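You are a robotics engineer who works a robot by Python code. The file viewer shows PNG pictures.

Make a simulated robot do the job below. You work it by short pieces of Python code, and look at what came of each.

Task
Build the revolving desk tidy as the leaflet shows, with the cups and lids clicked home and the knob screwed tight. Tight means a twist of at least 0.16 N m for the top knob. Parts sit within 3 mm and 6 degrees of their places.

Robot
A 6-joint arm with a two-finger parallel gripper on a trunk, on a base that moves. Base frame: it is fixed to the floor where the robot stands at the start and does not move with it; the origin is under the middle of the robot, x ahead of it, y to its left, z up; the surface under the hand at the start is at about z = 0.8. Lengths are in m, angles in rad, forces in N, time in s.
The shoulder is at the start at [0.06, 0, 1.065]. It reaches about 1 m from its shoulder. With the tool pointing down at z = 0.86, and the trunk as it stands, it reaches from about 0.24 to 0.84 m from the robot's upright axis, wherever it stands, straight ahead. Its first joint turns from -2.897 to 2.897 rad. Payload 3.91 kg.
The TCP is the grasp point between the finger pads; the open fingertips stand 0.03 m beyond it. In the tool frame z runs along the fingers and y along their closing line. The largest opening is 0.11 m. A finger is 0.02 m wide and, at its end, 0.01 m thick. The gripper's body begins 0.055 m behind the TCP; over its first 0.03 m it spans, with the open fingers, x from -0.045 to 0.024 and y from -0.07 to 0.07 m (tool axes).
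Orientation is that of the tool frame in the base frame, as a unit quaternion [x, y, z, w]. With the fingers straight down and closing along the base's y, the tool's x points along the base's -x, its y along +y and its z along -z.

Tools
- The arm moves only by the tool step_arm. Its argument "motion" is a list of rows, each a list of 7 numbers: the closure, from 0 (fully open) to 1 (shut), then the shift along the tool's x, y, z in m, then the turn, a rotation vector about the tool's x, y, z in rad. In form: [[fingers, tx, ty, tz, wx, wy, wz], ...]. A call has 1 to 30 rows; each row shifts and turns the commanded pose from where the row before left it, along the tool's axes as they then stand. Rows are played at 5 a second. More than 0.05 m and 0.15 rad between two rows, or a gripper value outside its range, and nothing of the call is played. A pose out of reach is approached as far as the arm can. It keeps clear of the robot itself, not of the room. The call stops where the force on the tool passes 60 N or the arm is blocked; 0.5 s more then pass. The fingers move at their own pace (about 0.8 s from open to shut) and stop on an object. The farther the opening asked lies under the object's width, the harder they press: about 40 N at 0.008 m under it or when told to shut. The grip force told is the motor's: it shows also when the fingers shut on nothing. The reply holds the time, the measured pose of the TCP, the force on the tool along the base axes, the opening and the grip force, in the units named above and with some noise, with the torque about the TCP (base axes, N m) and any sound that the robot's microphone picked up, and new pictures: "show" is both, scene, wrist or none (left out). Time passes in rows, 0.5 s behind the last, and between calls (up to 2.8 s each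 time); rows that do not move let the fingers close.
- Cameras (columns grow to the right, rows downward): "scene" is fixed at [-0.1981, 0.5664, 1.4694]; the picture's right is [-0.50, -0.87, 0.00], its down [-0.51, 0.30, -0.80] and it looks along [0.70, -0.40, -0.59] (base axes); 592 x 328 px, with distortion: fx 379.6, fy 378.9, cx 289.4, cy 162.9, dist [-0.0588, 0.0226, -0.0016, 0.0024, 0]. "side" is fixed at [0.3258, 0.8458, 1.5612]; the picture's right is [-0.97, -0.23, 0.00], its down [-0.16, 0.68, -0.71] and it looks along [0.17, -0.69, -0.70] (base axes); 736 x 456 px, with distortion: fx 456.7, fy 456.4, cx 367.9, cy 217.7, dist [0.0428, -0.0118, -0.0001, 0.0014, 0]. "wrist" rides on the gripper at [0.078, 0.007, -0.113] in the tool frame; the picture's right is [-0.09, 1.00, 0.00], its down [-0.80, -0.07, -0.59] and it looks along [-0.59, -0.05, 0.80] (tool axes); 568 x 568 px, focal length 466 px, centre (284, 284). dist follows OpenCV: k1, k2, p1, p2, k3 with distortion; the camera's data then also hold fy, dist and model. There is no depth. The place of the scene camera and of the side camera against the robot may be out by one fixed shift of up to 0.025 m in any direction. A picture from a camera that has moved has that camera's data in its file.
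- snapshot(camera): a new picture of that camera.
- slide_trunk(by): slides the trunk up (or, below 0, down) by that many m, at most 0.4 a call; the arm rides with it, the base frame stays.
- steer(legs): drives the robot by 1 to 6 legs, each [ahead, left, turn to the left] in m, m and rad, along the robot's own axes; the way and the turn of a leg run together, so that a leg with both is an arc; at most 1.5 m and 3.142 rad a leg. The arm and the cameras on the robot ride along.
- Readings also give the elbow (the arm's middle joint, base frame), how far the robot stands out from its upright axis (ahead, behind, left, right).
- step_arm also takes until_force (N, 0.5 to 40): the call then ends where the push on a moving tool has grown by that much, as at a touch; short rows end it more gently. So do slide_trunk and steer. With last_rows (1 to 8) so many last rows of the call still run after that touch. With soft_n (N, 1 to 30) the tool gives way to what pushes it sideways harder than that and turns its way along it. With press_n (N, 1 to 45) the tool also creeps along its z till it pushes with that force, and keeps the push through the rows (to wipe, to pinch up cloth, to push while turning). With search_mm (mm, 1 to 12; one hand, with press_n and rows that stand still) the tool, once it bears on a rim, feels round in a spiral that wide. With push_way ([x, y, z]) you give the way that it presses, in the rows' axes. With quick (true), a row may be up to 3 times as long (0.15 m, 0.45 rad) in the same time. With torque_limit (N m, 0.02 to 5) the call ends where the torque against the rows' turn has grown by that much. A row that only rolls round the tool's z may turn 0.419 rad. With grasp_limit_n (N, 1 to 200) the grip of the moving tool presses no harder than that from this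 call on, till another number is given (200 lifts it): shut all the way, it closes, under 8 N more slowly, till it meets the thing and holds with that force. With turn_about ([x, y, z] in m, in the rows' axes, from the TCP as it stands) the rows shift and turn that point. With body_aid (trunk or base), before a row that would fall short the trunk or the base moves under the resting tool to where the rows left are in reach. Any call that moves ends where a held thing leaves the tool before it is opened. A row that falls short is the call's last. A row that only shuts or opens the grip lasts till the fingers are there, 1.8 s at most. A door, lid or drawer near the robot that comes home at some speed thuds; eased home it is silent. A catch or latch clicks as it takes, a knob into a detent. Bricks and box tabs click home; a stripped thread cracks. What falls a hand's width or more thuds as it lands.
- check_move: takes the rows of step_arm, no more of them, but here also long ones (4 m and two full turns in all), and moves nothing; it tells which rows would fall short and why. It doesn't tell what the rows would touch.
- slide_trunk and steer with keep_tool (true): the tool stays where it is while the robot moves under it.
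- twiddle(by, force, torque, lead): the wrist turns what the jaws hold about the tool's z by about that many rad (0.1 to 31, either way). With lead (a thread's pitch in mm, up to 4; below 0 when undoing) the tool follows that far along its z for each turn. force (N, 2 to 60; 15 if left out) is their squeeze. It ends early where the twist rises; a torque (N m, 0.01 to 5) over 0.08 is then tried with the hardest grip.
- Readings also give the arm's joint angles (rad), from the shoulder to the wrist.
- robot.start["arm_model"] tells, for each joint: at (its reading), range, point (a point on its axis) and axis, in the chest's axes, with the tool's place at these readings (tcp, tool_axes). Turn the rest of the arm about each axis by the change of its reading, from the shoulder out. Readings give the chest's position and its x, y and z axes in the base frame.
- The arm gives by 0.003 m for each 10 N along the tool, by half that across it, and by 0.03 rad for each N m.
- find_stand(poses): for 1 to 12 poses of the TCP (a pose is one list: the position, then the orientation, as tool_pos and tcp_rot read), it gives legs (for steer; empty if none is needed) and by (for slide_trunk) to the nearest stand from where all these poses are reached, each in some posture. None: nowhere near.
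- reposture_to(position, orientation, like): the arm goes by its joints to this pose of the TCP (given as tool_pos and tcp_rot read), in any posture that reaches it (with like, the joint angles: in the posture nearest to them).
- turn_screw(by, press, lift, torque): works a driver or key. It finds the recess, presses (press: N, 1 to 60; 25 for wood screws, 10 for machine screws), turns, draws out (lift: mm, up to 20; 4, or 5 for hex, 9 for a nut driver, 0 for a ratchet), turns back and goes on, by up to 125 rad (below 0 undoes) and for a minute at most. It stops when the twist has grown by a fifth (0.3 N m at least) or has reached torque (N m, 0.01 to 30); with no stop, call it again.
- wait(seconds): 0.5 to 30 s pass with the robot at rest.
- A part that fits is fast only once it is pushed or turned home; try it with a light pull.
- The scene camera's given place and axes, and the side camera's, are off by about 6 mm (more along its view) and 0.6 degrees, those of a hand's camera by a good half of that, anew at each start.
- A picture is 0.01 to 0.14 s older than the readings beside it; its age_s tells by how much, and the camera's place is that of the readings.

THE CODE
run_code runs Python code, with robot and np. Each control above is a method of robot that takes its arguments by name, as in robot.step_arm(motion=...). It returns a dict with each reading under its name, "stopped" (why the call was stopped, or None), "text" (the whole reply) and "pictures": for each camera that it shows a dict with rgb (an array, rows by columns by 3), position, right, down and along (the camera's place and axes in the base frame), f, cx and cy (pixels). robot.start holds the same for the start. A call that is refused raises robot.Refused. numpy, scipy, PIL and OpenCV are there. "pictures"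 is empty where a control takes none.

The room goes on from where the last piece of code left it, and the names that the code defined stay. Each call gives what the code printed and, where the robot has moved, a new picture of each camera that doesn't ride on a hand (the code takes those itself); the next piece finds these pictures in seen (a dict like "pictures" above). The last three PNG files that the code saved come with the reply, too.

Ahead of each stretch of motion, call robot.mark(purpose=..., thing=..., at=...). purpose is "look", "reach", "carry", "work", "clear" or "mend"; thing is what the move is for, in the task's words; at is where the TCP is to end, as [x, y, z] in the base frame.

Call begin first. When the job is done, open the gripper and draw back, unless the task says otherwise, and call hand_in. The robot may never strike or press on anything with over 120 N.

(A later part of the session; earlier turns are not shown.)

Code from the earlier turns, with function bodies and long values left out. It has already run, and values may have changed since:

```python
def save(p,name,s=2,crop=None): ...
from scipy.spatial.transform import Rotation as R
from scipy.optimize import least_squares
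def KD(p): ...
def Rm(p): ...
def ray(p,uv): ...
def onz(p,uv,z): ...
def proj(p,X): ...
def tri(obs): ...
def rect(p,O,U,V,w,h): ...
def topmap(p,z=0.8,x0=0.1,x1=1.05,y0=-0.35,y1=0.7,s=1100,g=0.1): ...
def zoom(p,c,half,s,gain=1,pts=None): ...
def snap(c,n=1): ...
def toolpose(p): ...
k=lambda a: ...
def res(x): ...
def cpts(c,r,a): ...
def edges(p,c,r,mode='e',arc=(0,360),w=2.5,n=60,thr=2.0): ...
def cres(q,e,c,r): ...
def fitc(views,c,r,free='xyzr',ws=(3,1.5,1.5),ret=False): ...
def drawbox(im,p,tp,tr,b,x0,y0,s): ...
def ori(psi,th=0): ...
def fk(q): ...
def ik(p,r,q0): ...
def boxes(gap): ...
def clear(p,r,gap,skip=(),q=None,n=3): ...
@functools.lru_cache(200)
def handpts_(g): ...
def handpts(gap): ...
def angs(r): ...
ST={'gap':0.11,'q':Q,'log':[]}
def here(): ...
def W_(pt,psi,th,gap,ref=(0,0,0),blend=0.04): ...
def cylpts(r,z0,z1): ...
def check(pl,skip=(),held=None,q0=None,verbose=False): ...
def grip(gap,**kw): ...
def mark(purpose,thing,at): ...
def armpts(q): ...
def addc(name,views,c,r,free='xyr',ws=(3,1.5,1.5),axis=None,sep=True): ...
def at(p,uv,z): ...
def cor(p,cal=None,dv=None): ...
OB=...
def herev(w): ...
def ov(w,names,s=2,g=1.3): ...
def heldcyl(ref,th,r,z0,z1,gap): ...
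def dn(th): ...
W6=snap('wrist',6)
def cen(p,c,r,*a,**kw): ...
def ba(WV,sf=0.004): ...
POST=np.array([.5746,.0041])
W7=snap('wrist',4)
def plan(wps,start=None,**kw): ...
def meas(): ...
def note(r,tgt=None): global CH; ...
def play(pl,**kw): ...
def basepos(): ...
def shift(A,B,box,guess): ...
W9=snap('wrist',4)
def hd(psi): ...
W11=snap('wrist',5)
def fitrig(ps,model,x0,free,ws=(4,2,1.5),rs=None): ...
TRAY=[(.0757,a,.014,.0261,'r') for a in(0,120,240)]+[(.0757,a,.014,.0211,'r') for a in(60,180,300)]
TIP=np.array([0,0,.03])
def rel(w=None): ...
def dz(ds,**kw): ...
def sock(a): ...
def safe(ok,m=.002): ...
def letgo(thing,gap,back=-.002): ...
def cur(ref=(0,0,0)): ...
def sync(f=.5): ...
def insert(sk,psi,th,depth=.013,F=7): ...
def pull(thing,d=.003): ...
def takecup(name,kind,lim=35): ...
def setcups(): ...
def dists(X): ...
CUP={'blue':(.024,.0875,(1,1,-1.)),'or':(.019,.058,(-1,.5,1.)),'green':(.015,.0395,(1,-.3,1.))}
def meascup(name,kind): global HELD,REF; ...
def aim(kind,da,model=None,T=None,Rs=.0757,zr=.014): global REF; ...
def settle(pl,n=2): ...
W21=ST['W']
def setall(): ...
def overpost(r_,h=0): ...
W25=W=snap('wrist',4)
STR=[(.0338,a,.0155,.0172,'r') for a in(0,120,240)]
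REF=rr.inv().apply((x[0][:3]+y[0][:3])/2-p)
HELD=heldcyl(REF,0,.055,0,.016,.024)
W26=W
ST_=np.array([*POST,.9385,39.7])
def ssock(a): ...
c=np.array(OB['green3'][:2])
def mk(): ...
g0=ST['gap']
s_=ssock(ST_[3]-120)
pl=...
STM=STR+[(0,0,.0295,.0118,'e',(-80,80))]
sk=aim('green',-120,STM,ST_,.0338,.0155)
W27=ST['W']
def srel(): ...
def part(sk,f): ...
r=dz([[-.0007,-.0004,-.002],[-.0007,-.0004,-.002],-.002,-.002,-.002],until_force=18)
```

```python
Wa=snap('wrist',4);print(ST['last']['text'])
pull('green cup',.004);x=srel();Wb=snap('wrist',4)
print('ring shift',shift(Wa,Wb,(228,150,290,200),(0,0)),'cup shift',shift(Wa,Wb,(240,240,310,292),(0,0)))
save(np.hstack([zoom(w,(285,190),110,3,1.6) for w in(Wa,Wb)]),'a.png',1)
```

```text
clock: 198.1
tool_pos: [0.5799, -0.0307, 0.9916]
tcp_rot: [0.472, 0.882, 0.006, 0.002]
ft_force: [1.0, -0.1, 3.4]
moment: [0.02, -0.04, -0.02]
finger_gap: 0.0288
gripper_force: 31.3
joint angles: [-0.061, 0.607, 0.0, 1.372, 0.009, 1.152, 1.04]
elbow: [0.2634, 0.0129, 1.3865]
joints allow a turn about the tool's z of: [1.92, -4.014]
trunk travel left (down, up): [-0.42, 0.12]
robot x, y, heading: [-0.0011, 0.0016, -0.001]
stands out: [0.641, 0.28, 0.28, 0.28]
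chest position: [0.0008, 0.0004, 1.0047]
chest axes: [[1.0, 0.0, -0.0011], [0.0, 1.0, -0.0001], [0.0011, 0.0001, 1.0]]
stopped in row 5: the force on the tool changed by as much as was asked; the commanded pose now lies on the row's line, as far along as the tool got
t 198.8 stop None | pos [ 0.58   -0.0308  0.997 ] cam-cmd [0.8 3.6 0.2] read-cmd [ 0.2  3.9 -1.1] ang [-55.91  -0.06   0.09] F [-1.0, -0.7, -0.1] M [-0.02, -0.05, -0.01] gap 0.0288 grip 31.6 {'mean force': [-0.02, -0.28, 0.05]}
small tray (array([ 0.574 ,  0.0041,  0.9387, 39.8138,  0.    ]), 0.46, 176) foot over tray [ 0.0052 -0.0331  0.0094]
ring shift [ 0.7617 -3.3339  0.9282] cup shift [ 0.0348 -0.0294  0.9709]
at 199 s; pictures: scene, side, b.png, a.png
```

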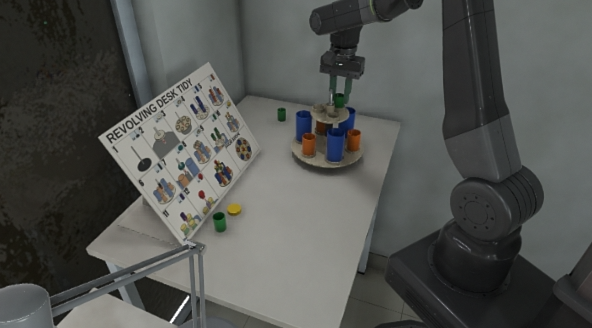

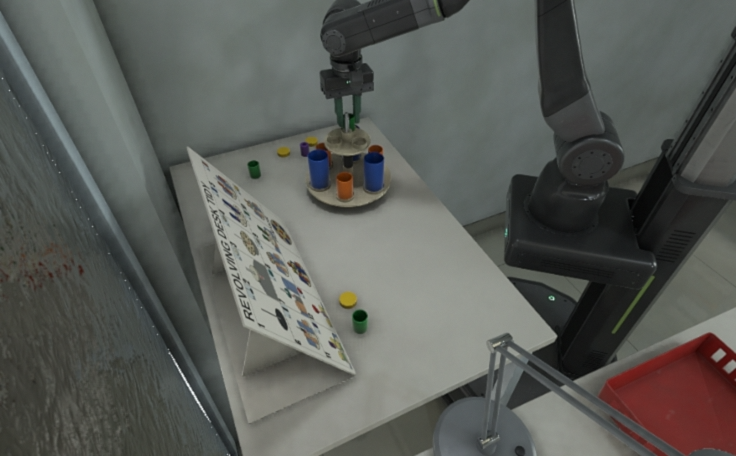

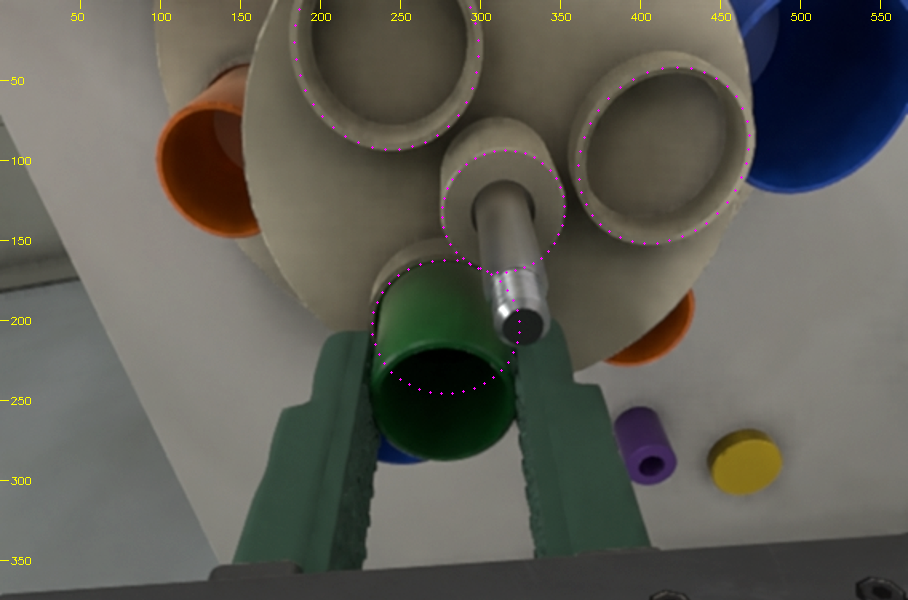

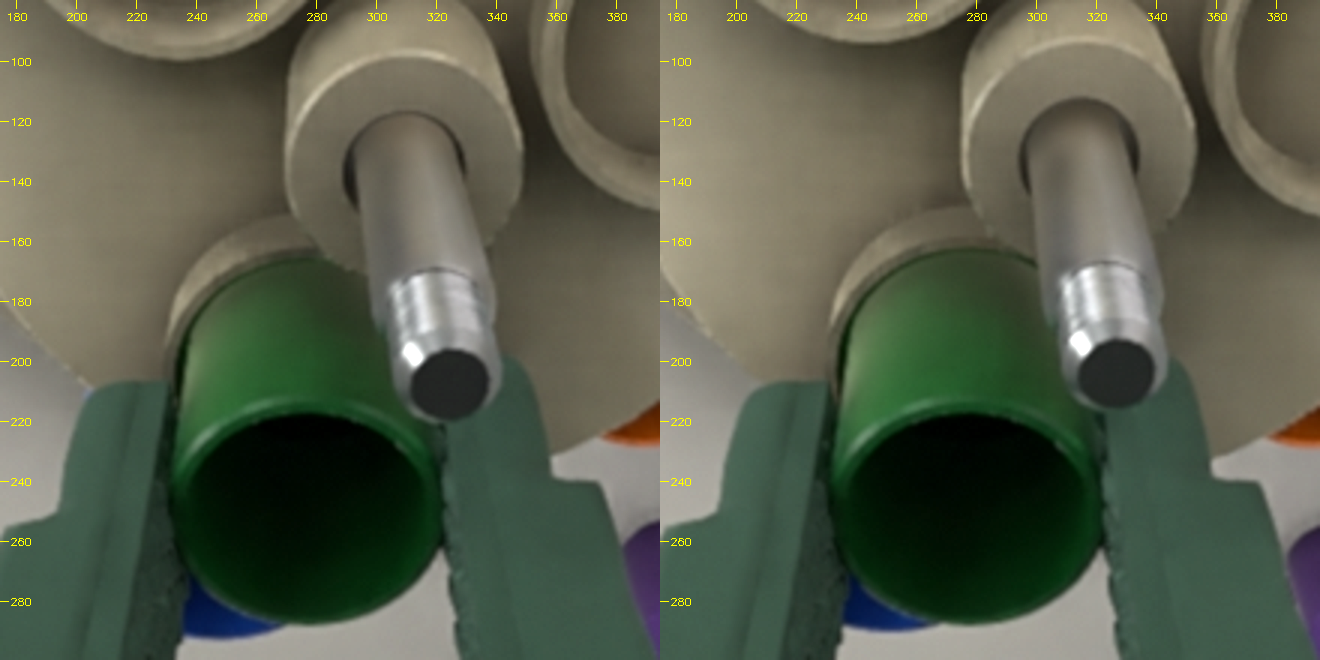

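```python
mark('mend','green cup',ST['PC']+[0,0,-.004])
dz([.005,.005,0],grasp_limit_n=45)
W=snap('wrist',4);p,rr=here()
print('slip px',shift(W27,W,(240,240,310,292),(0,0)))
REF=REF-[0,0,.0012]
pc=ST['PC'].copy();sk=aim('green',-120,STM,ST_,.0338,.0155)
```

```text
t 199.6 stop None | pos [ 0.5805 -0.0298  1.0055] cam-cmd [ 0.4  4.9 -1. ] read-cmd [ 1.6  4.6 -2.8] ang [-55.81  -0.18  -0.05] F [0.4, 0.0, -0.1] M [-0.01, -0.02, 0.04] gap 0.0284 grip 40.3 {}
slip px [0.0624 0.5469 0.9837]
tray (array([ 0.5734,  0.0043,  0.9381, 39.9215,  0.    ]), 0.5, 175) 
socket [ 0.5792 -0.0289  0.9536] foot (array([ 0.5782, -0.0268,  0.9581,  0.015 ]), 0.06, 47) dREF mm [1.1 0.1 0. ] off mm [ 1.  -2.2 -4.5]
at 200 s; pictures: scene, side, b.png
```

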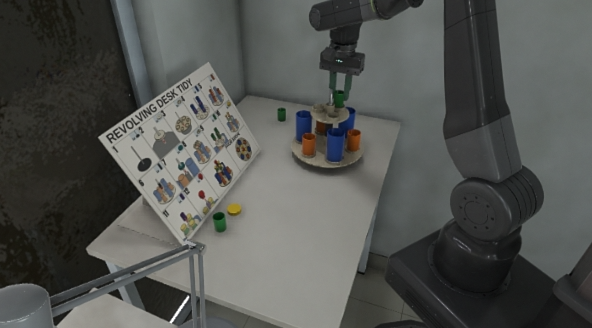

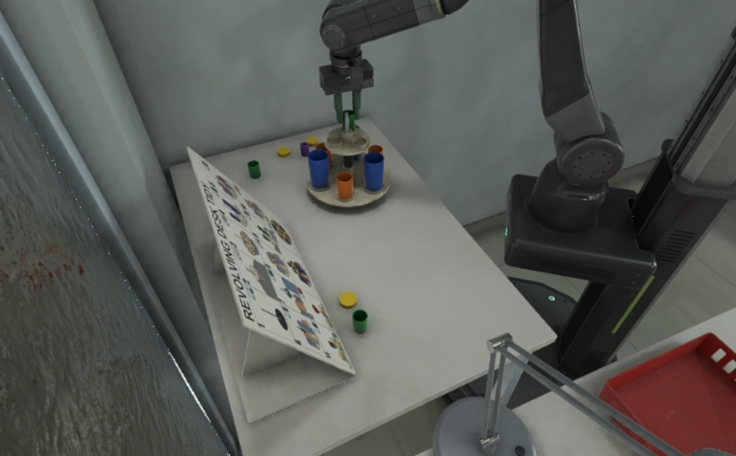

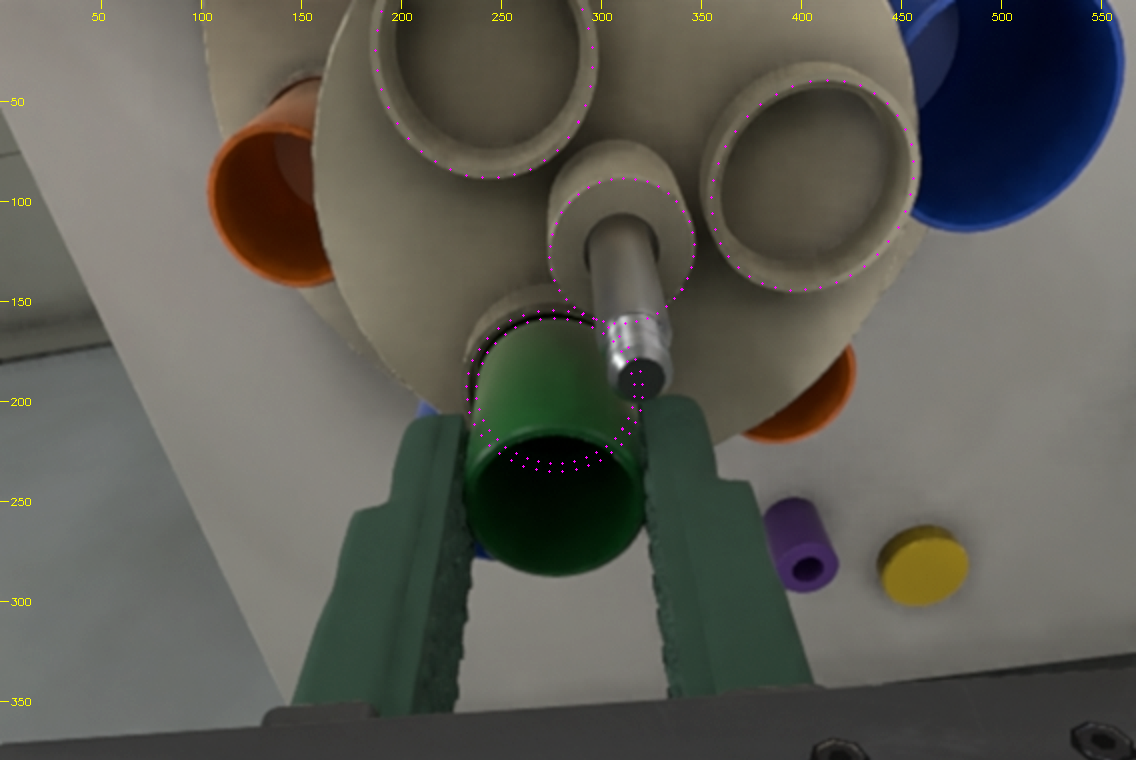

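```python
W=ST['W']
print('far rim',shift(W27,W,(255,278,300,292),(0,0)),'near rim',shift(W27,W,(255,206,300,224),(0,1)))
for w in(W27,W):
    print(np.round(w['rgb'][150:170,270:280].mean(1)).astype(int).tolist())
save(np.hstack([zoom(w,(278,215),80,4.2,1.8) for w in(W27,W)]),'a.png',1)
# ring geometry from the open sockets
x=fitrig([W],STM,ST_,'xyza',ws=(3,1.5))[0]
for a in(0,120):
    cc=x[:3]+hd(x[3]+a)*.0338
    print(a,'floor edge',fitc([(W,'+')],cc+[0,0,.005],.0155,'xyr',ws=(3,1.5)),cc)
```

```text
far rim [0.0042 0.5222 1.0067] near rim [-0.2792  2.2509  1.0931]
[[21, 21, 15], [22, 22, 16], [24, 23, 17], [24, 24, 17], [25, 24, 18], [26, 26, 18], [28, 26, 20], [28, 27, 20], [28, 27, 21], [28, 28, 20], [32, 34, 24], [42, 48, 34], [48, 58, 41], [48, 58, 40], [47, 57, 39], [46, 57, 38], [45, 57, 38], [45, 57, 38], [44, 58, 37], [43, 58, 37]]
[[53, 50, 41], [46, 43, 34], [40, 37, 29], [40, 36, 28], [40, 38, 30], [37, 35, 28], [22, 21, 15], [5, 5, 1], [6, 7, 2], [27, 30, 21], [44, 48, 36], [46, 51, 37], [44, 49, 35], [42, 49, 34], [42, 49, 34], [41, 49, 34], [41, 49, 34], [40, 49, 33], [40, 50, 33], [39, 50, 33]]
0 floor edge (array([0.5997, 0.0264, 0.9448, 0.0152]), 0.34, 32) [0.5994 0.0262 0.9398]
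120 floor edge (array([0.5412, 0.0167, 0.9448, 0.0153]), 0.1, 38) [0.5417 0.0167 0.9398]
at 200 s; pictures: a.png
```

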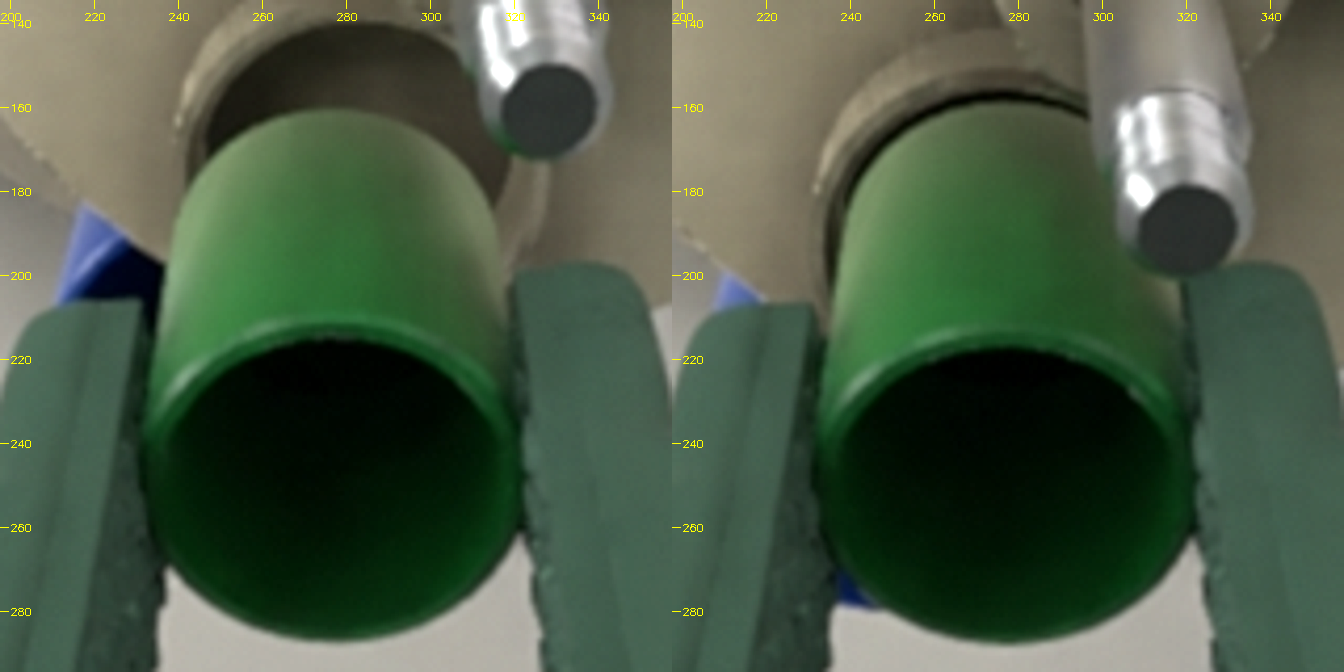

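```python
REF=np.array([.0029,.0001,.0489])
pl=plan([W_(sk+[0,0,.002],-56,2,.016,REF,blend=.001),W_(sk-[0,0,.020],-56,2,.016,REF)],v=.003)
r=play(pl,until_force=22);print('foot',meas()+ST['RC'].apply(REF))
if 'snap' in str(r.get('heard')):pull('green cup',.004)
x=srel()
```

```text
t 202.0 stop None | pos [ 0.5804 -0.0318  0.9934] cam-cmd [ 1.7 -1.7 11. ] read-cmd [-0.4 -1.6  9.8] ang [-55.71   2.18   0.62] F [0.9, 0.1, 20.9] M [0.27, 0.08, 0.02] gap 0.0286 grip 39.9 {}
foot [ 0.5798 -0.0308  0.9444]
small tray (array([ 0.5753,  0.0028,  0.9394, 40.123 ,  0.    ]), 0.47, 162) foot over tray [ 0.0061 -0.0333  0.0052]
at 202 s; pictures: scene, side, b.png
```

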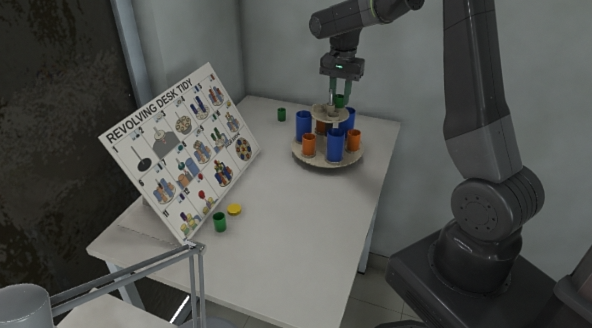

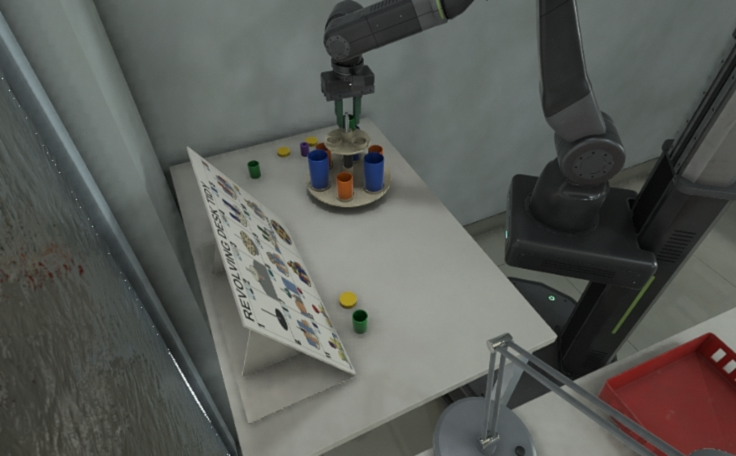

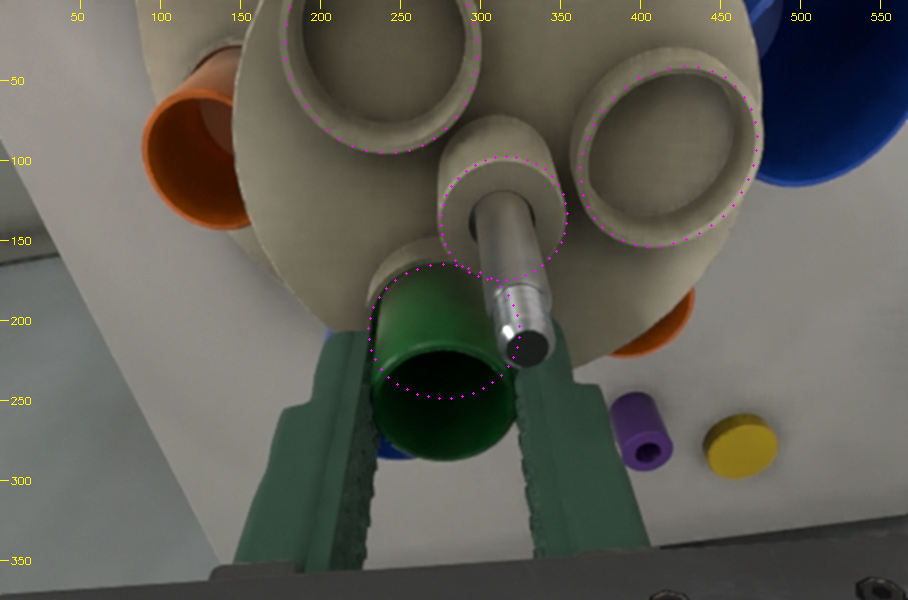

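```python
def tiltcam(w,c,rv):
    q=cor(w);Ri=R.from_rotvec([rv[0],rv[1],0]).inv()
    q['position']=c+Ri.apply(q['position']-c)
    for k_ in('right','down','along'):q[k_]=Ri.apply(q[k_])
    return q
def fit6(ws_,model,x0,wins=(4,2,1.5),free=(0,1,2,3,4,5)):
    x=np.r_[x0,0,0][:6].astype(float);free=list(free)
    C=lambda x,m:x[:3]+hd(m[1]+x[3])*m[0]+[0,0,m[2]]
    for w in wins:
        E=[(i,m,edges(tiltcam(v,x[:3],np.radians(x[4:])),C(x,m),m[3],*m[4:],w=w,thr=1.2)) for i,v in enumerate(ws_) for m in model];E=[e for e in E if len(e[2])>5]
        def f(y):
            z=x.copy();z[free]=y;Q_=[tiltcam(v,z[:3],np.radians(z[4:])) for v in ws_];return np.concatenate([cres(Q_[i],e,C(z,m),m[3]) for i,m,e in E])
        s=least_squares(f,x[free],loss='cauchy',f_scale=.5,x_scale=np.array([1e-3,1e-3,1e-3,1,1,1])[free]);x[free]=s.x
    fit6.uv=proj(tiltcam(ws_[0],x[:3],np.radians(x[4:])),np.vstack([cpts(C(x,m),m[3],np.linspace(0,6.28,50)) for m in model]))
    return x,round(float(np.median(abs(s.fun))),2),len(s.fun)
W28=snap('wrist',6)
x0=fitrig([W27],STM,ST_,'xyza',ws=(3,1.5))[0]
print('plate',fitc([(W27,'e',(60,300))],x0[:3]+[0,0,.0045],.055,'zr',ws=(4,2,1.5)),'hub foot',fitc([(W27,'e',(-70,70))],x0[:3]+[0,0,.0045],.012,'z',ws=(4,2,1.5)))
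M6=[(.0338,a,.0155,.0172,'r') for a in(0,120)]+[(.0338,a,.005,.0153,'+') for a in(0,120)]+[(0,0,.0295,.0118,'e',(-80,80)),(0,0,.0295,.006,'+',(-100,100)),(0,0,.0045,.055,'e',(60,300))]
for w in(W27,Wa,Wb,W28):
    x=fitrig([w],STM,ST_,'xya',ws=(8,4,2))[0];print('tray',fit6([w],M6,x[:4]));uv=fit6.uv
    p,rr=toolpose(w);print('   cup',fit6([w],[(0,0,0,.0129,(0,1,0),(-100,100)),(0,0,0,.0143,(1,0,1),(110,250))],[*(p+rr.apply([.002,0,.0095])),0],free=(0,1,2,4,5)))
save(zoom(W28,(284,284),284,2,1.3,np.vstack([uv,fit6.uv]))[:700],'b.png',1)
S=snap('scene',5);D=snap('side',5);save(np.hstack([zoom(S,(331,108),30,9,1.3),zoom(D,(347,132),30,9,1.3)]),'a.png',1)
```

```text
plate (array([0.5744, 0.0032, 0.9407, 0.0562]), 0.56, 35) hub foot (array([0.5744, 0.0032, 0.945 , 0.012 ]), 0.81, 35)
tray (array([ 0.574 ,  0.0025,  0.9387, 39.9073,  0.495 ,  0.6391]), 0.38, 273)
   cup (array([ 0.5784, -0.0334,  1.0054,  0.    ,  0.7425,  0.0087]), 0.12, 110)
tray (array([ 0.5735,  0.0044,  0.9391, 42.3707,  3.0026,  0.6096]), 0.37, 279)
   cup (array([ 0.5804, -0.0296,  0.9831,  0.    ,  2.9111, -1.1746]), 0.12, 100)
tray (array([ 0.5737,  0.0044,  0.9391, 39.8256,  0.6737,  0.2207]), 0.37, 282)
   cup (array([ 0.5794, -0.0295,  0.9863,  0.    ,  2.3967, -0.5059]), 0.13, 102)
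tray (array([ 0.5749,  0.0037,  0.9392, 40.1672,  3.1107,  0.8718]), 0.43, 271)
   cup (array([ 0.5809, -0.0307,  0.9833,  0.    ,  1.9472, -0.77  ]), 0.12, 109)
at 202 s; pictures: b.png, a.png
```

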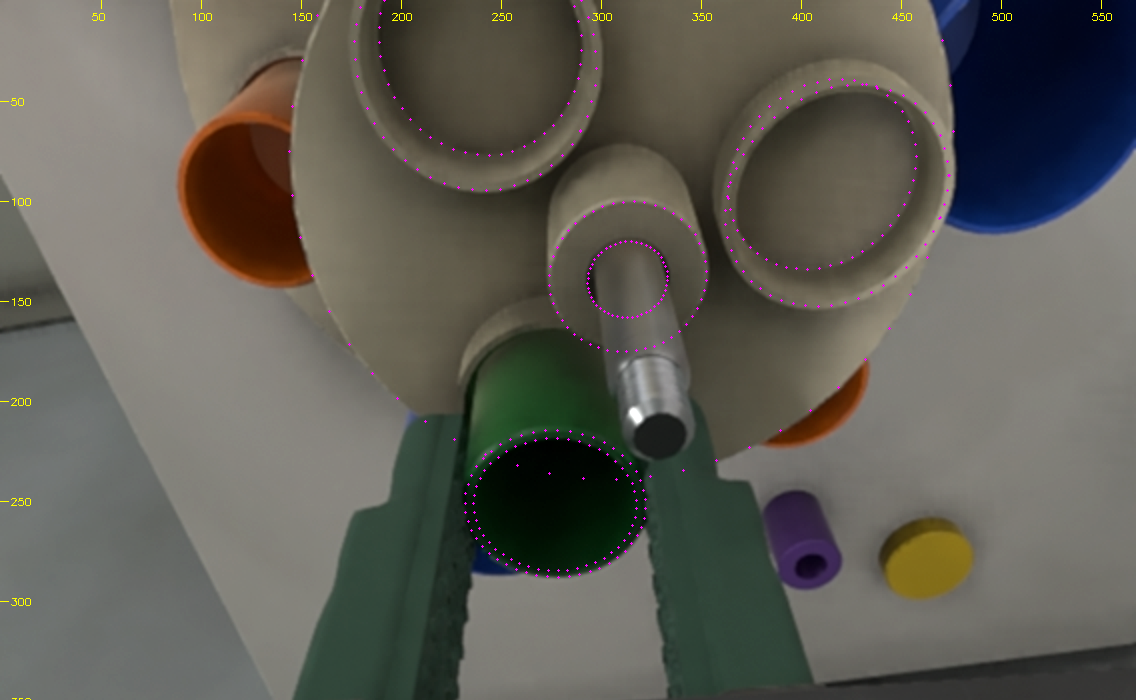

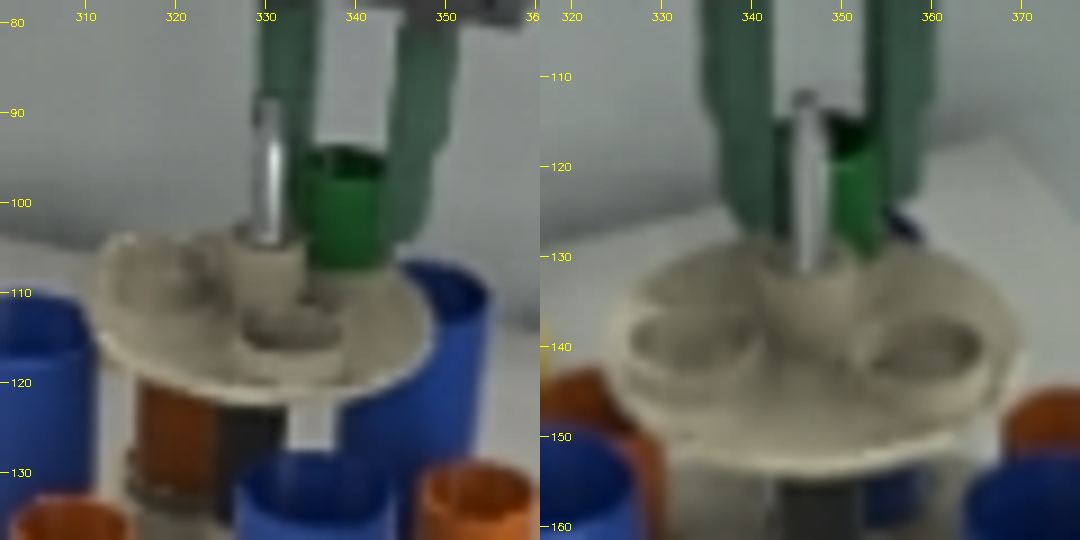

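```python
def rock(steps,pivot,**kw):
    """steps: (world shift, world rotation vector in degrees) about a pivot given in tool axes"""
    P=[];rows=[];p=ST['PC'];r=ST['RC']
    for d,rv in steps:
        d=np.array([0,0,d]) if np.ndim(d)==0 else np.array(d,float)
        r1=R.from_rotvec(np.radians(rv))*r;p1=p+r.apply(pivot)-r1.apply(pivot)+d
        rows.append([float(1-ST['gap']/.11),*map(float,r.inv().apply(p1-p)),*map(float,(r.inv()*r1).as_rotvec())]);p,r=p1,r1;P.append((p,r,ST['gap']))
    return play({'rows':rows,'poses':P,'p0':ST['PC']},**kw)
mark('work','green cup',meas()-[0,0,.002])
r=rock([(-.001,[.9,.5,0]),(-.001,[.9,.5,0]),(-.002,[.2,.1,0]),(-.002,[0,0,0]),(0,[0,0,0])],REF);print('foot',meas()+ST['RC'].apply(REF))
def both():
    w=snap('wrist',5);x=fitrig([w],STM,ST_,'xya',ws=(8,4,2))[0];a=fit6([w],M6,x[:4]);uv=fit6.uv;p,rr=toolpose(w)
    b=fit6([w],[(0,0,0,.0129,(0,1,0),(-100,100)),(0,0,0,.0143,(1,0,1),(110,250))],[*(p+rr.apply(REF-[0,0,.0395])),0],free=(0,1,2,4,5));print('tray',a,'\ncup',b)
    print('cup top in tray frame',R.from_rotvec(np.radians([*a[0][4:],0])).inv().apply(b[0][:3]-a[0][:3]))
    save(zoom(w,(284,284),284,1.6,1.3,np.vstack([uv,fit6.uv]))[:560],'b.png',1)
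both()
```

```text
t 203.1 stop None | pos [ 0.5809 -0.0323  0.9917] cam-cmd [-0.2 -0.5 15.9] read-cmd [ 0.6 -0.4 13.7] ang [-55.94   0.49   0.76] F [-1.0, 0.1, 31.6] M [0.05, -0.01, 0.04] gap 0.0288 grip 39.5 {}
foot [ 0.5794 -0.0295  0.9428]
tray (array([ 0.573 ,  0.0047,  0.9389, 40.1372,  3.8611,  1.2981]), 0.38, 270) 
cup (array([ 0.5799, -0.031 ,  0.982 ,  0.    ,  3.7586,  0.1669]), 0.11, 108)
cup top in tray frame [ 0.0059 -0.0327  0.0456]
at 203 s; pictures: scene, side, b.png
```

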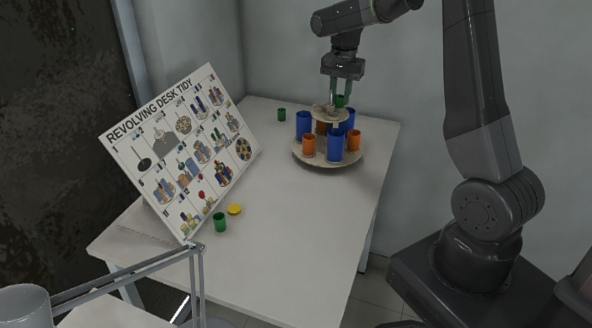

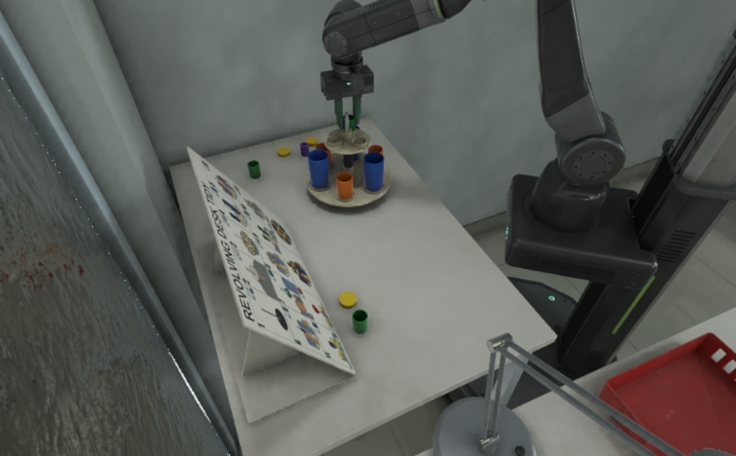

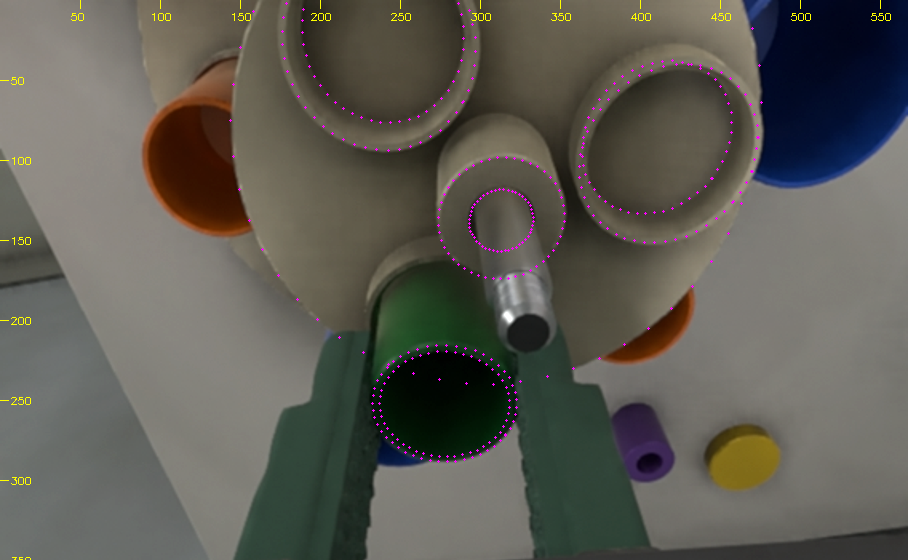

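```python
save(np.vstack([np.hstack([zoom(W9,(312,322),66,5,1.3)[130:560],zoom(W26,(296,116),66,5,1.5)[:430]])]),'a.png',1)
# small tray as it lay on the table, seen from low down
for w,nm in((W9,'W9'),(W21,'W21'),(W7,'W7'),(W25,'W25')):
    cc=np.array([.7838,.1072,0])+hd(78.6+120)*.0338
    t=fitc([(w,'r')],cc+[0,0,.8165],.0172,'xy' if nm!='W9' else 'yz',ws=(4,2,1.2))[0];out=[nm,t]
    for lab,c_,r_,m,arc in(('ring foot',t[:3]-[0,0,.011],.0179,'e',(-60,60)),('floor far',t[:3]-[0,0,.011],.0153,'-',(120,240))):
        try:z=fitc([(w,m,arc)],c_,r_,'z',ws=(3,2,1.5));out+=[lab,round((t[2]-z[0][2])*1e3,1),z[1:]]
        except Exception as e:out+=[lab,None]
    print(*out)
for w in(W21,W7,W6):
    t=fitc([(w,(1,-.3,1),(100,260))],[*OB['green2'][:2],.8412],.0146,'xy',ws=(5,2,1.2))[0];b=fitc([(w,'e',(-70,70))],t[:3]-[0,0,.0395],.015,'z',ws=(3,1.5));print('green height',t[2]-b[0][2],b[1:])
# large tray socket depth for comparison
x=fitrig([W11],TRAY,[.3704,.2166,.7995,82],'xyza',ws=(2,1.5))[0]
for a,r_ in((60,.0193),(120,.0243),(240,.0243)):
    cc=x[:3]+hd(x[3]+a)*.0757;print('large floor',fitc([(W11,'-',(130,230))],cc+[0,0,.005],r_,'z',ws=(5,2,1.5))[0][2]-x[2])
```

```text
W9 [0.7518 0.0975 0.8147 0.0172] ring foot 11.8 (0.28, 53) floor far None
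W21 [0.7501 0.095  0.8165 0.0172] ring foot 10.0 (0.1, 59) floor far 9.7 (0.0, 60)
W7 [0.7506 0.096  0.8165 0.0172] ring foot 10.0 (0.09, 56) floor far 9.8 (0.1, 60)
W25 [0.7534 0.0962 0.8165 0.0172] ring foot 11.7 (0.4, 48) floor far 9.8 (0.52, 51)
green height 0.03787590543464536 (0.21, 60)
green height 0.03724594441286522 (0.22, 60)
green height 0.03648109724364512 (0.21, 57)
large floor 0.006136674461964864
large floor 0.006218519658995447
large floor 0.0059523566582718734
at 203 s; pictures: a.png
```

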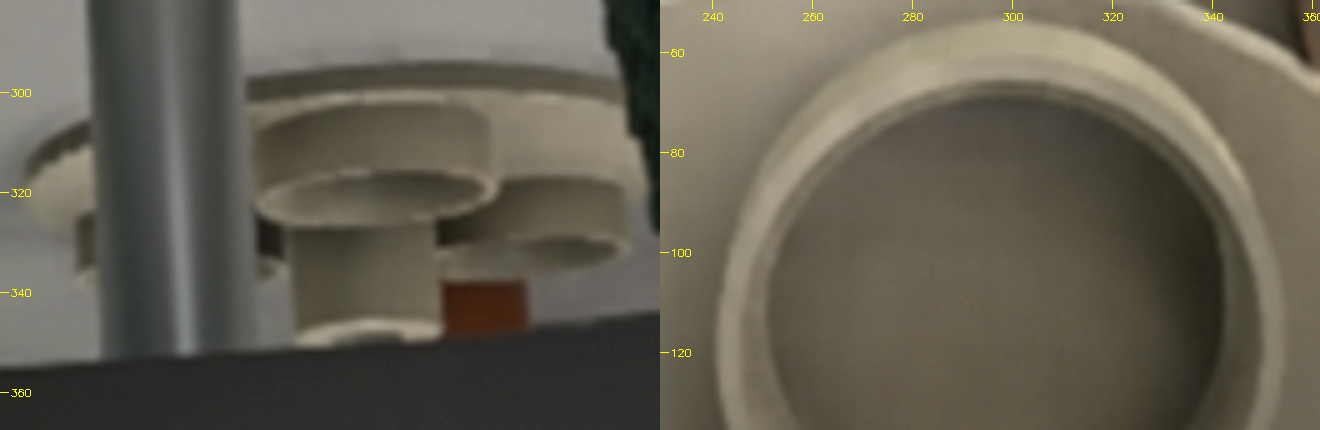

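```python
r=dz([-.003,-.003,0]);both()
r2=rock([(.006,[-.5,-.2,0]),(.007,[-.7,-.3,0]),(.007,[-.8,-.3,0]),(.005,[-.5,-.2,0]),(0,[0,0,0]),(0,[0,0,0])],REF);print('foot',meas()+ST['RC'].apply(REF));both()
```

```text
t 203.8 stop None | pos [ 0.5825 -0.0324  0.9872] cam-cmd [ 1.8 -0.8 16.6] read-cmd [ 1.8 -0.2 16.1] ang [-55.83   0.25   0.78] F [-2.3, 1.6, 34.0] M [0.1, 0.07, 0.05] gap 0.0288 grip 39.4 {}
tray (array([ 0.5746,  0.0044,  0.9379, 40.1841,  2.4951,  0.7344]), 0.44, 276) 
cup (array([ 0.5796, -0.0279,  0.9844,  0.    ,  7.6345,  5.2433]), 0.17, 74)
cup top in tray frame [ 0.0045 -0.0303  0.048 ]
t 205.1 stop None | pos [ 0.5812 -0.0309  0.9958] cam-cmd [ 1.3 -0.9  1.2] read-cmd [ 1.5 -1.5 -1.6] ang [-55.81   2.35  -0.03] F [-0.4, 0.1, -0.1] M [0.0, 0.01, 0.0] gap 0.0286 grip 40.0 {'mean force': [0.12, 0.03, -0.14]}
foot [ 0.5806 -0.0303  0.9468]
tray (array([ 0.5739,  0.0043,  0.939 , 41.2131,  1.1177,  0.4824]), 0.45, 273) 
cup (array([ 0.5804, -0.0291,  0.9885,  0.    ,  3.2292,  2.3099]), 0.36, 73)
cup top in tray frame [ 0.0061 -0.0325  0.0501]
at 205 s; pictures: scene, side, b.png
```

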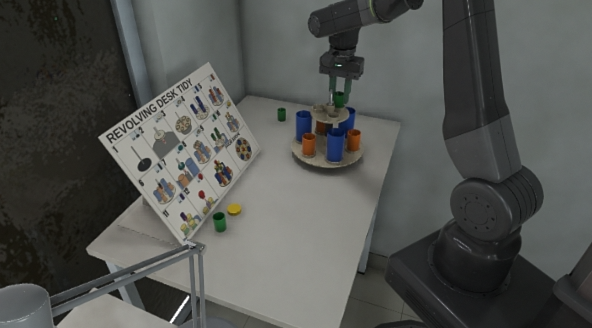

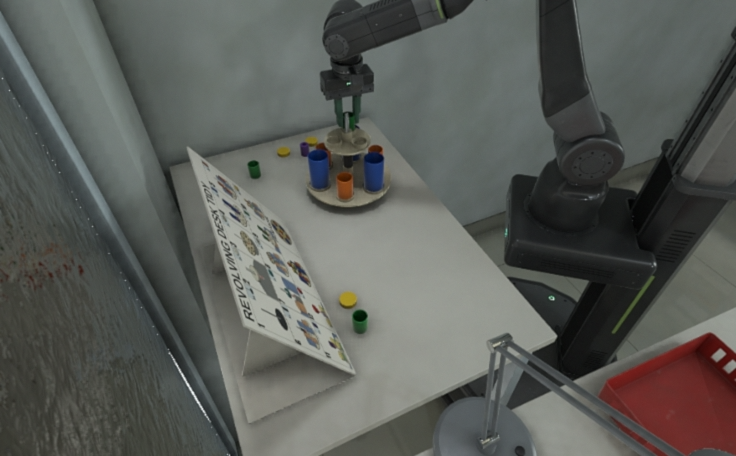

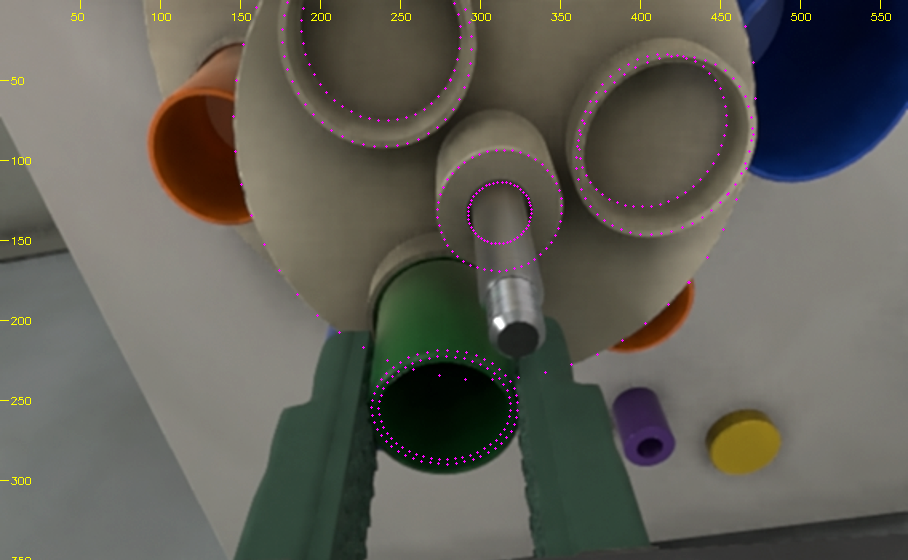

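```python
REF=REF-[0,0,.004]
r=dz([-.002,-.003,-.003,-.002],until_force=4);print('foot',meas()+ST['RC'].apply(REF))
ST_[3]=40.5;OB['green3']=[*ssock(ST_[3]-120)[:2],.015,.9445,.985]
c=np.array(OB['green2'][:2]);G2=np.array([0,0,.022])
def mk():
    t0=cur(G2)
    return plan([W_(t0+[.002,-.003,.06],-55,2,.044,G2,blend=.025),W_([.70,-.02,1.02],-20,6,.046,G2,blend=.06),W_([c[0]-.008,c[1],.90],12,9,.046,G2,blend=.04),W_([*c,.828],12,9,.046,G2)])
g0=ST['gap'];ST['gap']=.044;sync(.7);safe(check(mk(),skip=('table',)),.003);ST['gap']=g0
mark('clear','green cup',ST['PC']);grip(.044);pl=mk();mark('reach','green cup',pl['poses'][-1][0]);play(pl)
_mc=meascup
def meascup(name,kind):
    global REF,HELD
    r_,h_,col=CUP[kind];c=np.array(OB[name][:2]);W=snap('wrist',4);p,rr=here();ST['Wpick']=W
    top=fitc([(W,col,(100,260))],[*c,.8015+h_],.0143,'xy',ws=(9,5,2,1.5))
    REF=rr.inv().apply(top[0][:3]-[0,0,h_]-p);print('top',top,'REF',REF);th=angs(ST['RC'])[1];a=np.linspace(0,6.28,40)
    save(zoom(W,(278,210),150,2.4,1.3,proj(cor(W),np.vstack([cpts(top[0][:3],r_,a),cpts(top[0][:3]-[0,0,h_],r_,a)]))),'a.png',1)
    assert abs(REF[1])<.001,'fit'
    HELD=heldcyl(REF,th,r_,0,h_,2*r_);del OB[name];sync(.3)
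takecup('green2','green',45)
s_=ssock(ST_[3])
pl=settle(plan([W_(cur(REF)+[-.008,0,.07],12,9,.016,REF,blend=.03),W_([.70,.035,.985],13,9,.016,REF,blend=.05),W_(s_+[.006,.003,.036],14,9,.016,REF,blend=.014),W_(s_+[0,0,.020],14,9,.016,REF)],v=.036))
safe(check(pl,held=HELD,skip=('table',)),.005);print(clear(W_(s_,14,9,0,REF)[:3],ori(14,9),.03));mark('carry','green cup',W_(s_,14,9,0,REF));play(pl)
pc=ST['PC'].copy();sk=aim('green',0,STM,ST_,.0338,.0155)
```

```text
t 206.7 stop stopped in row 4: the force on the tool changed by as much as was asked; the commanded pose now lies on the row's line, as far along as the tool got | pos [ 0.581  -0.0295  0.9888] cam-cmd [2.  0.4 0.2] read-cmd [ 0.5 -0.  -1. ] ang [-55.88   2.45  -0.08] F [0.8, -1.2, 0.6] M [-0.05, -0.02, -0.03] gap 0.0286 grip 38.9 {}
foot [ 0.5803 -0.0287  0.9438]
rows 16 ikerr 0.0000 maxdq 0.11 min|q6| 1.15 qend [-0.11  1.24  0.    0.59  0.02  1.15 -0.1 ]
   [(0.0065, 'green3', 'fR', 0), (0.0079, 'green2', 'fL', 14), (0.0135, 'shub', 'fR', 0), (0.0174, 'stray', 'fR', 0), (0.0175, 'post', 'fR2', 0), (0.0342, 'teal', 'fR', 0)]
t 207.5 stop None | pos [ 0.5809 -0.0299  0.9887] cam-cmd [ 1.4 -0.3  0.7] read-cmd [-1.  -0.2 -1.6] ang [-55.93   2.47  -0.08] F [1.0, 0.7, -0.3] M [0.0, 0.01, -0.01] gap 0.0437 grip 0.1 {'mean force': [-0.08, -0.45, 0.37]}
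t 211.2 stop None | pos [0.8184 0.0224 0.8496] cam-cmd [-0.8 -0.8 -0.1] read-cmd [-1.6 -0.2 -1. ] ang [11.92  9.29  0.13] F [-1.1, 1.3, -0.2] M [0.02, 0.02, 0.01] gap 0.0468 grip 0.1 {}
t 211.9 stop None | pos [0.819  0.0233 0.8489] cam-cmd [-0.2  0.5 -0.5] read-cmd [-1.   0.4 -1.9] ang [11.87  9.18  0.25] F [-0.8, 0.2, 0.5] M [0.0, -0.03, 0.0] gap 0.0277 grip 40.1 {'mean force': [0.12, -0.14, 0.03]}
top (array([0.8229, 0.0245, 0.841 , 0.0143]), 0.1, 59) REF [0.0041 0.     0.0477]
rows 14 ikerr 0.0000 maxdq 0.12 min|q6| 1.03 qend [-0.17  0.56  0.    1.39  0.01  1.03 -0.08]
   [(0.0068, 'shub', 'held', 11), (0.0105, 'stray', 'held', 11), (0.0107, 'post', 'fL2', 11), (0.0138, 'post', 'held', 11), (0.0166, 'shub', 'fL', 11), (0.0185, 'green3', 'fL', 11)]
[(0.0072, 'stray', 'fL'), (0.0076, 'post', 'fL2'), (0.0091, 'shub', 'fL')]
t 214.8 stop None | pos [0.6003 0.0224 1.0107] cam-cmd [ 4.  -2.  -0.8] read-cmd [ 2.5 -3.3 -3.1] ang [13.79  9.36 -0.01] F [-0.3, 0.1, -0.7] M [0.0, -0.02, 0.01] gap 0.0277 grip 39.6 {'mean force': [-0.01, 0.2, -0.13]}
tray (array([ 0.5757,  0.0048,  0.9392, 42.1639,  0.    ]), 0.43, 144) 
socket [0.6007 0.0275 0.9547] foot (array([0.606 , 0.0244, 0.9637, 0.015 ]), 0.09, 52) dREF mm [-1.4  0.   0.2] off mm [-5.2  3.  -9. ]
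at 215 s; pictures: scene, side, a.png, b.png
```

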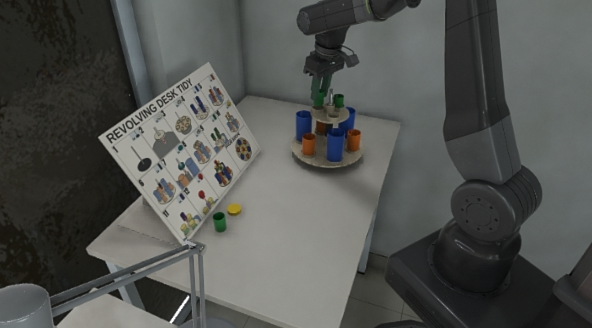

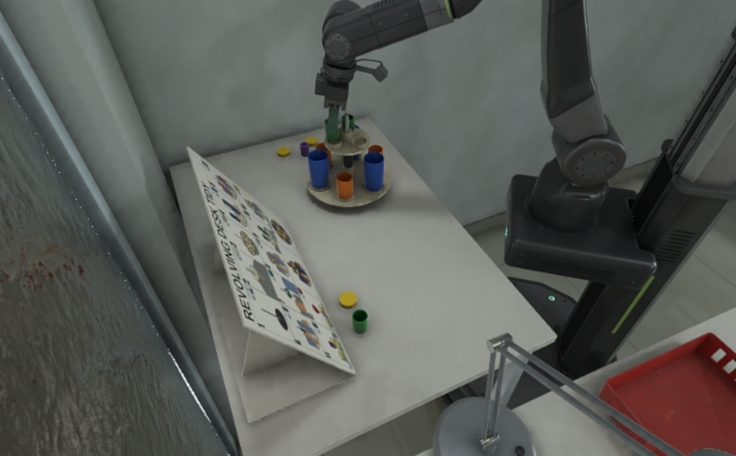

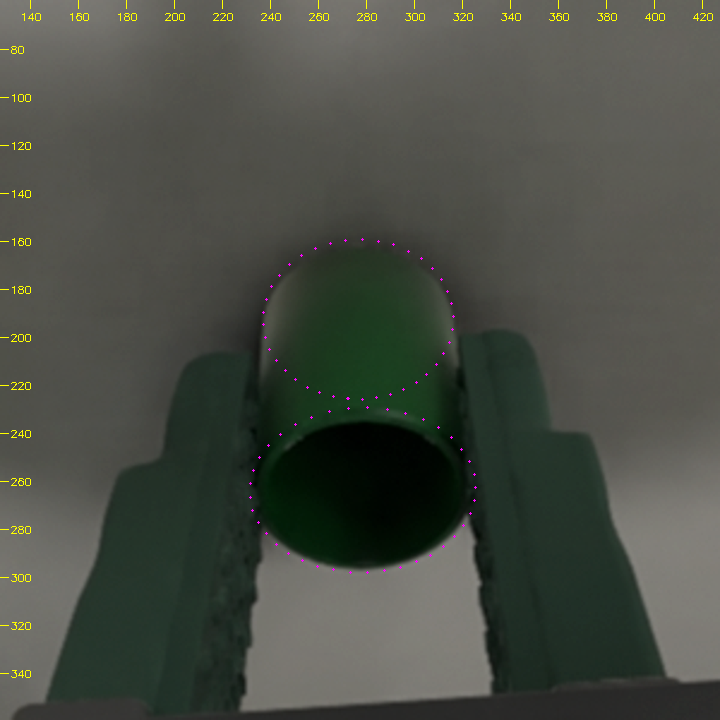

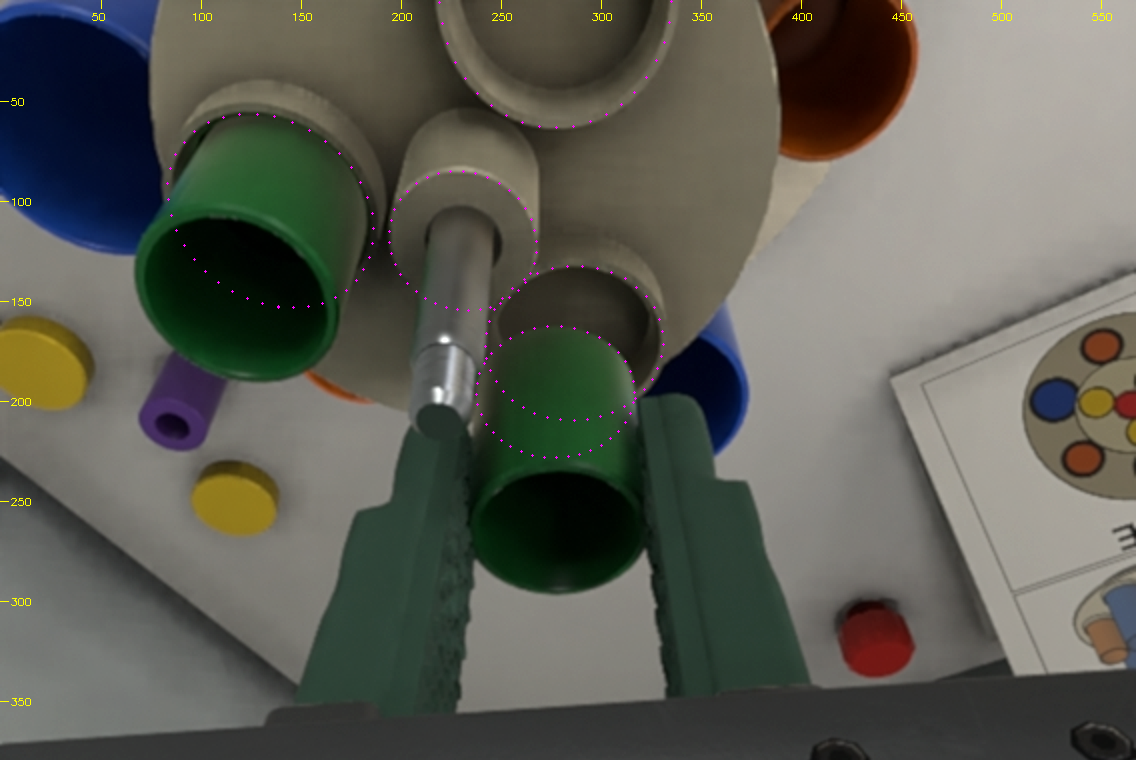

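```python
W29=ST['W']
REF=REF+[.0005,0,0];CUP['green']=(.0145,.0395,(1,-.3,1.))
play(plan([W_(part(sk,.75)+[0,0,.003],14,9,.016,REF)],v=.004))
sk=aim('green',0,STM,ST_,.0338,.0155)
x=fitrig([W29],STM,ST_,'xyza',ws=(6,3,1.5))[0]
print('green3 top',fit6([W29],[(0,0,0,.0129,(0,1,0),(-100,100)),(0,0,0,.0143,(1,0,1),(110,250))],[*(x[:3]+hd(x[3]-120)*.0338+[0,0,.045]),0],free=(0,1,2,4,5)),x[:3]+hd(x[3]-120)*.0338)
```

```text
t 215.9 stop None | pos [0.5956 0.0257 1.0051] cam-cmd [-1.7  0.5  0.2] read-cmd [-2.6 -0.1 -2. ] ang [13.87  9.31 -0.  ] F [-0.7, 0.6, -0.3] M [0.02, 0.0, 0.02] gap 0.0277 grip 40.3 {}
tray (array([ 0.5746,  0.005 ,  0.9396, 42.2363,  0.    ]), 0.5, 142) 
socket [0.5996 0.0277 0.9551] foot (array([0.6004, 0.0273, 0.958 , 0.0145]), 0.36, 59) dREF mm [ 0.1  0.1 -0. ] off mm [-0.7  0.4 -2.9]
green3 top (array([ 0.58  , -0.0267,  0.9872,  0.    ,  1.0064,  2.0039]), 0.1, 120) [ 0.5825 -0.0284  0.9398]
at 216 s; pictures: scene, side, b.png
```

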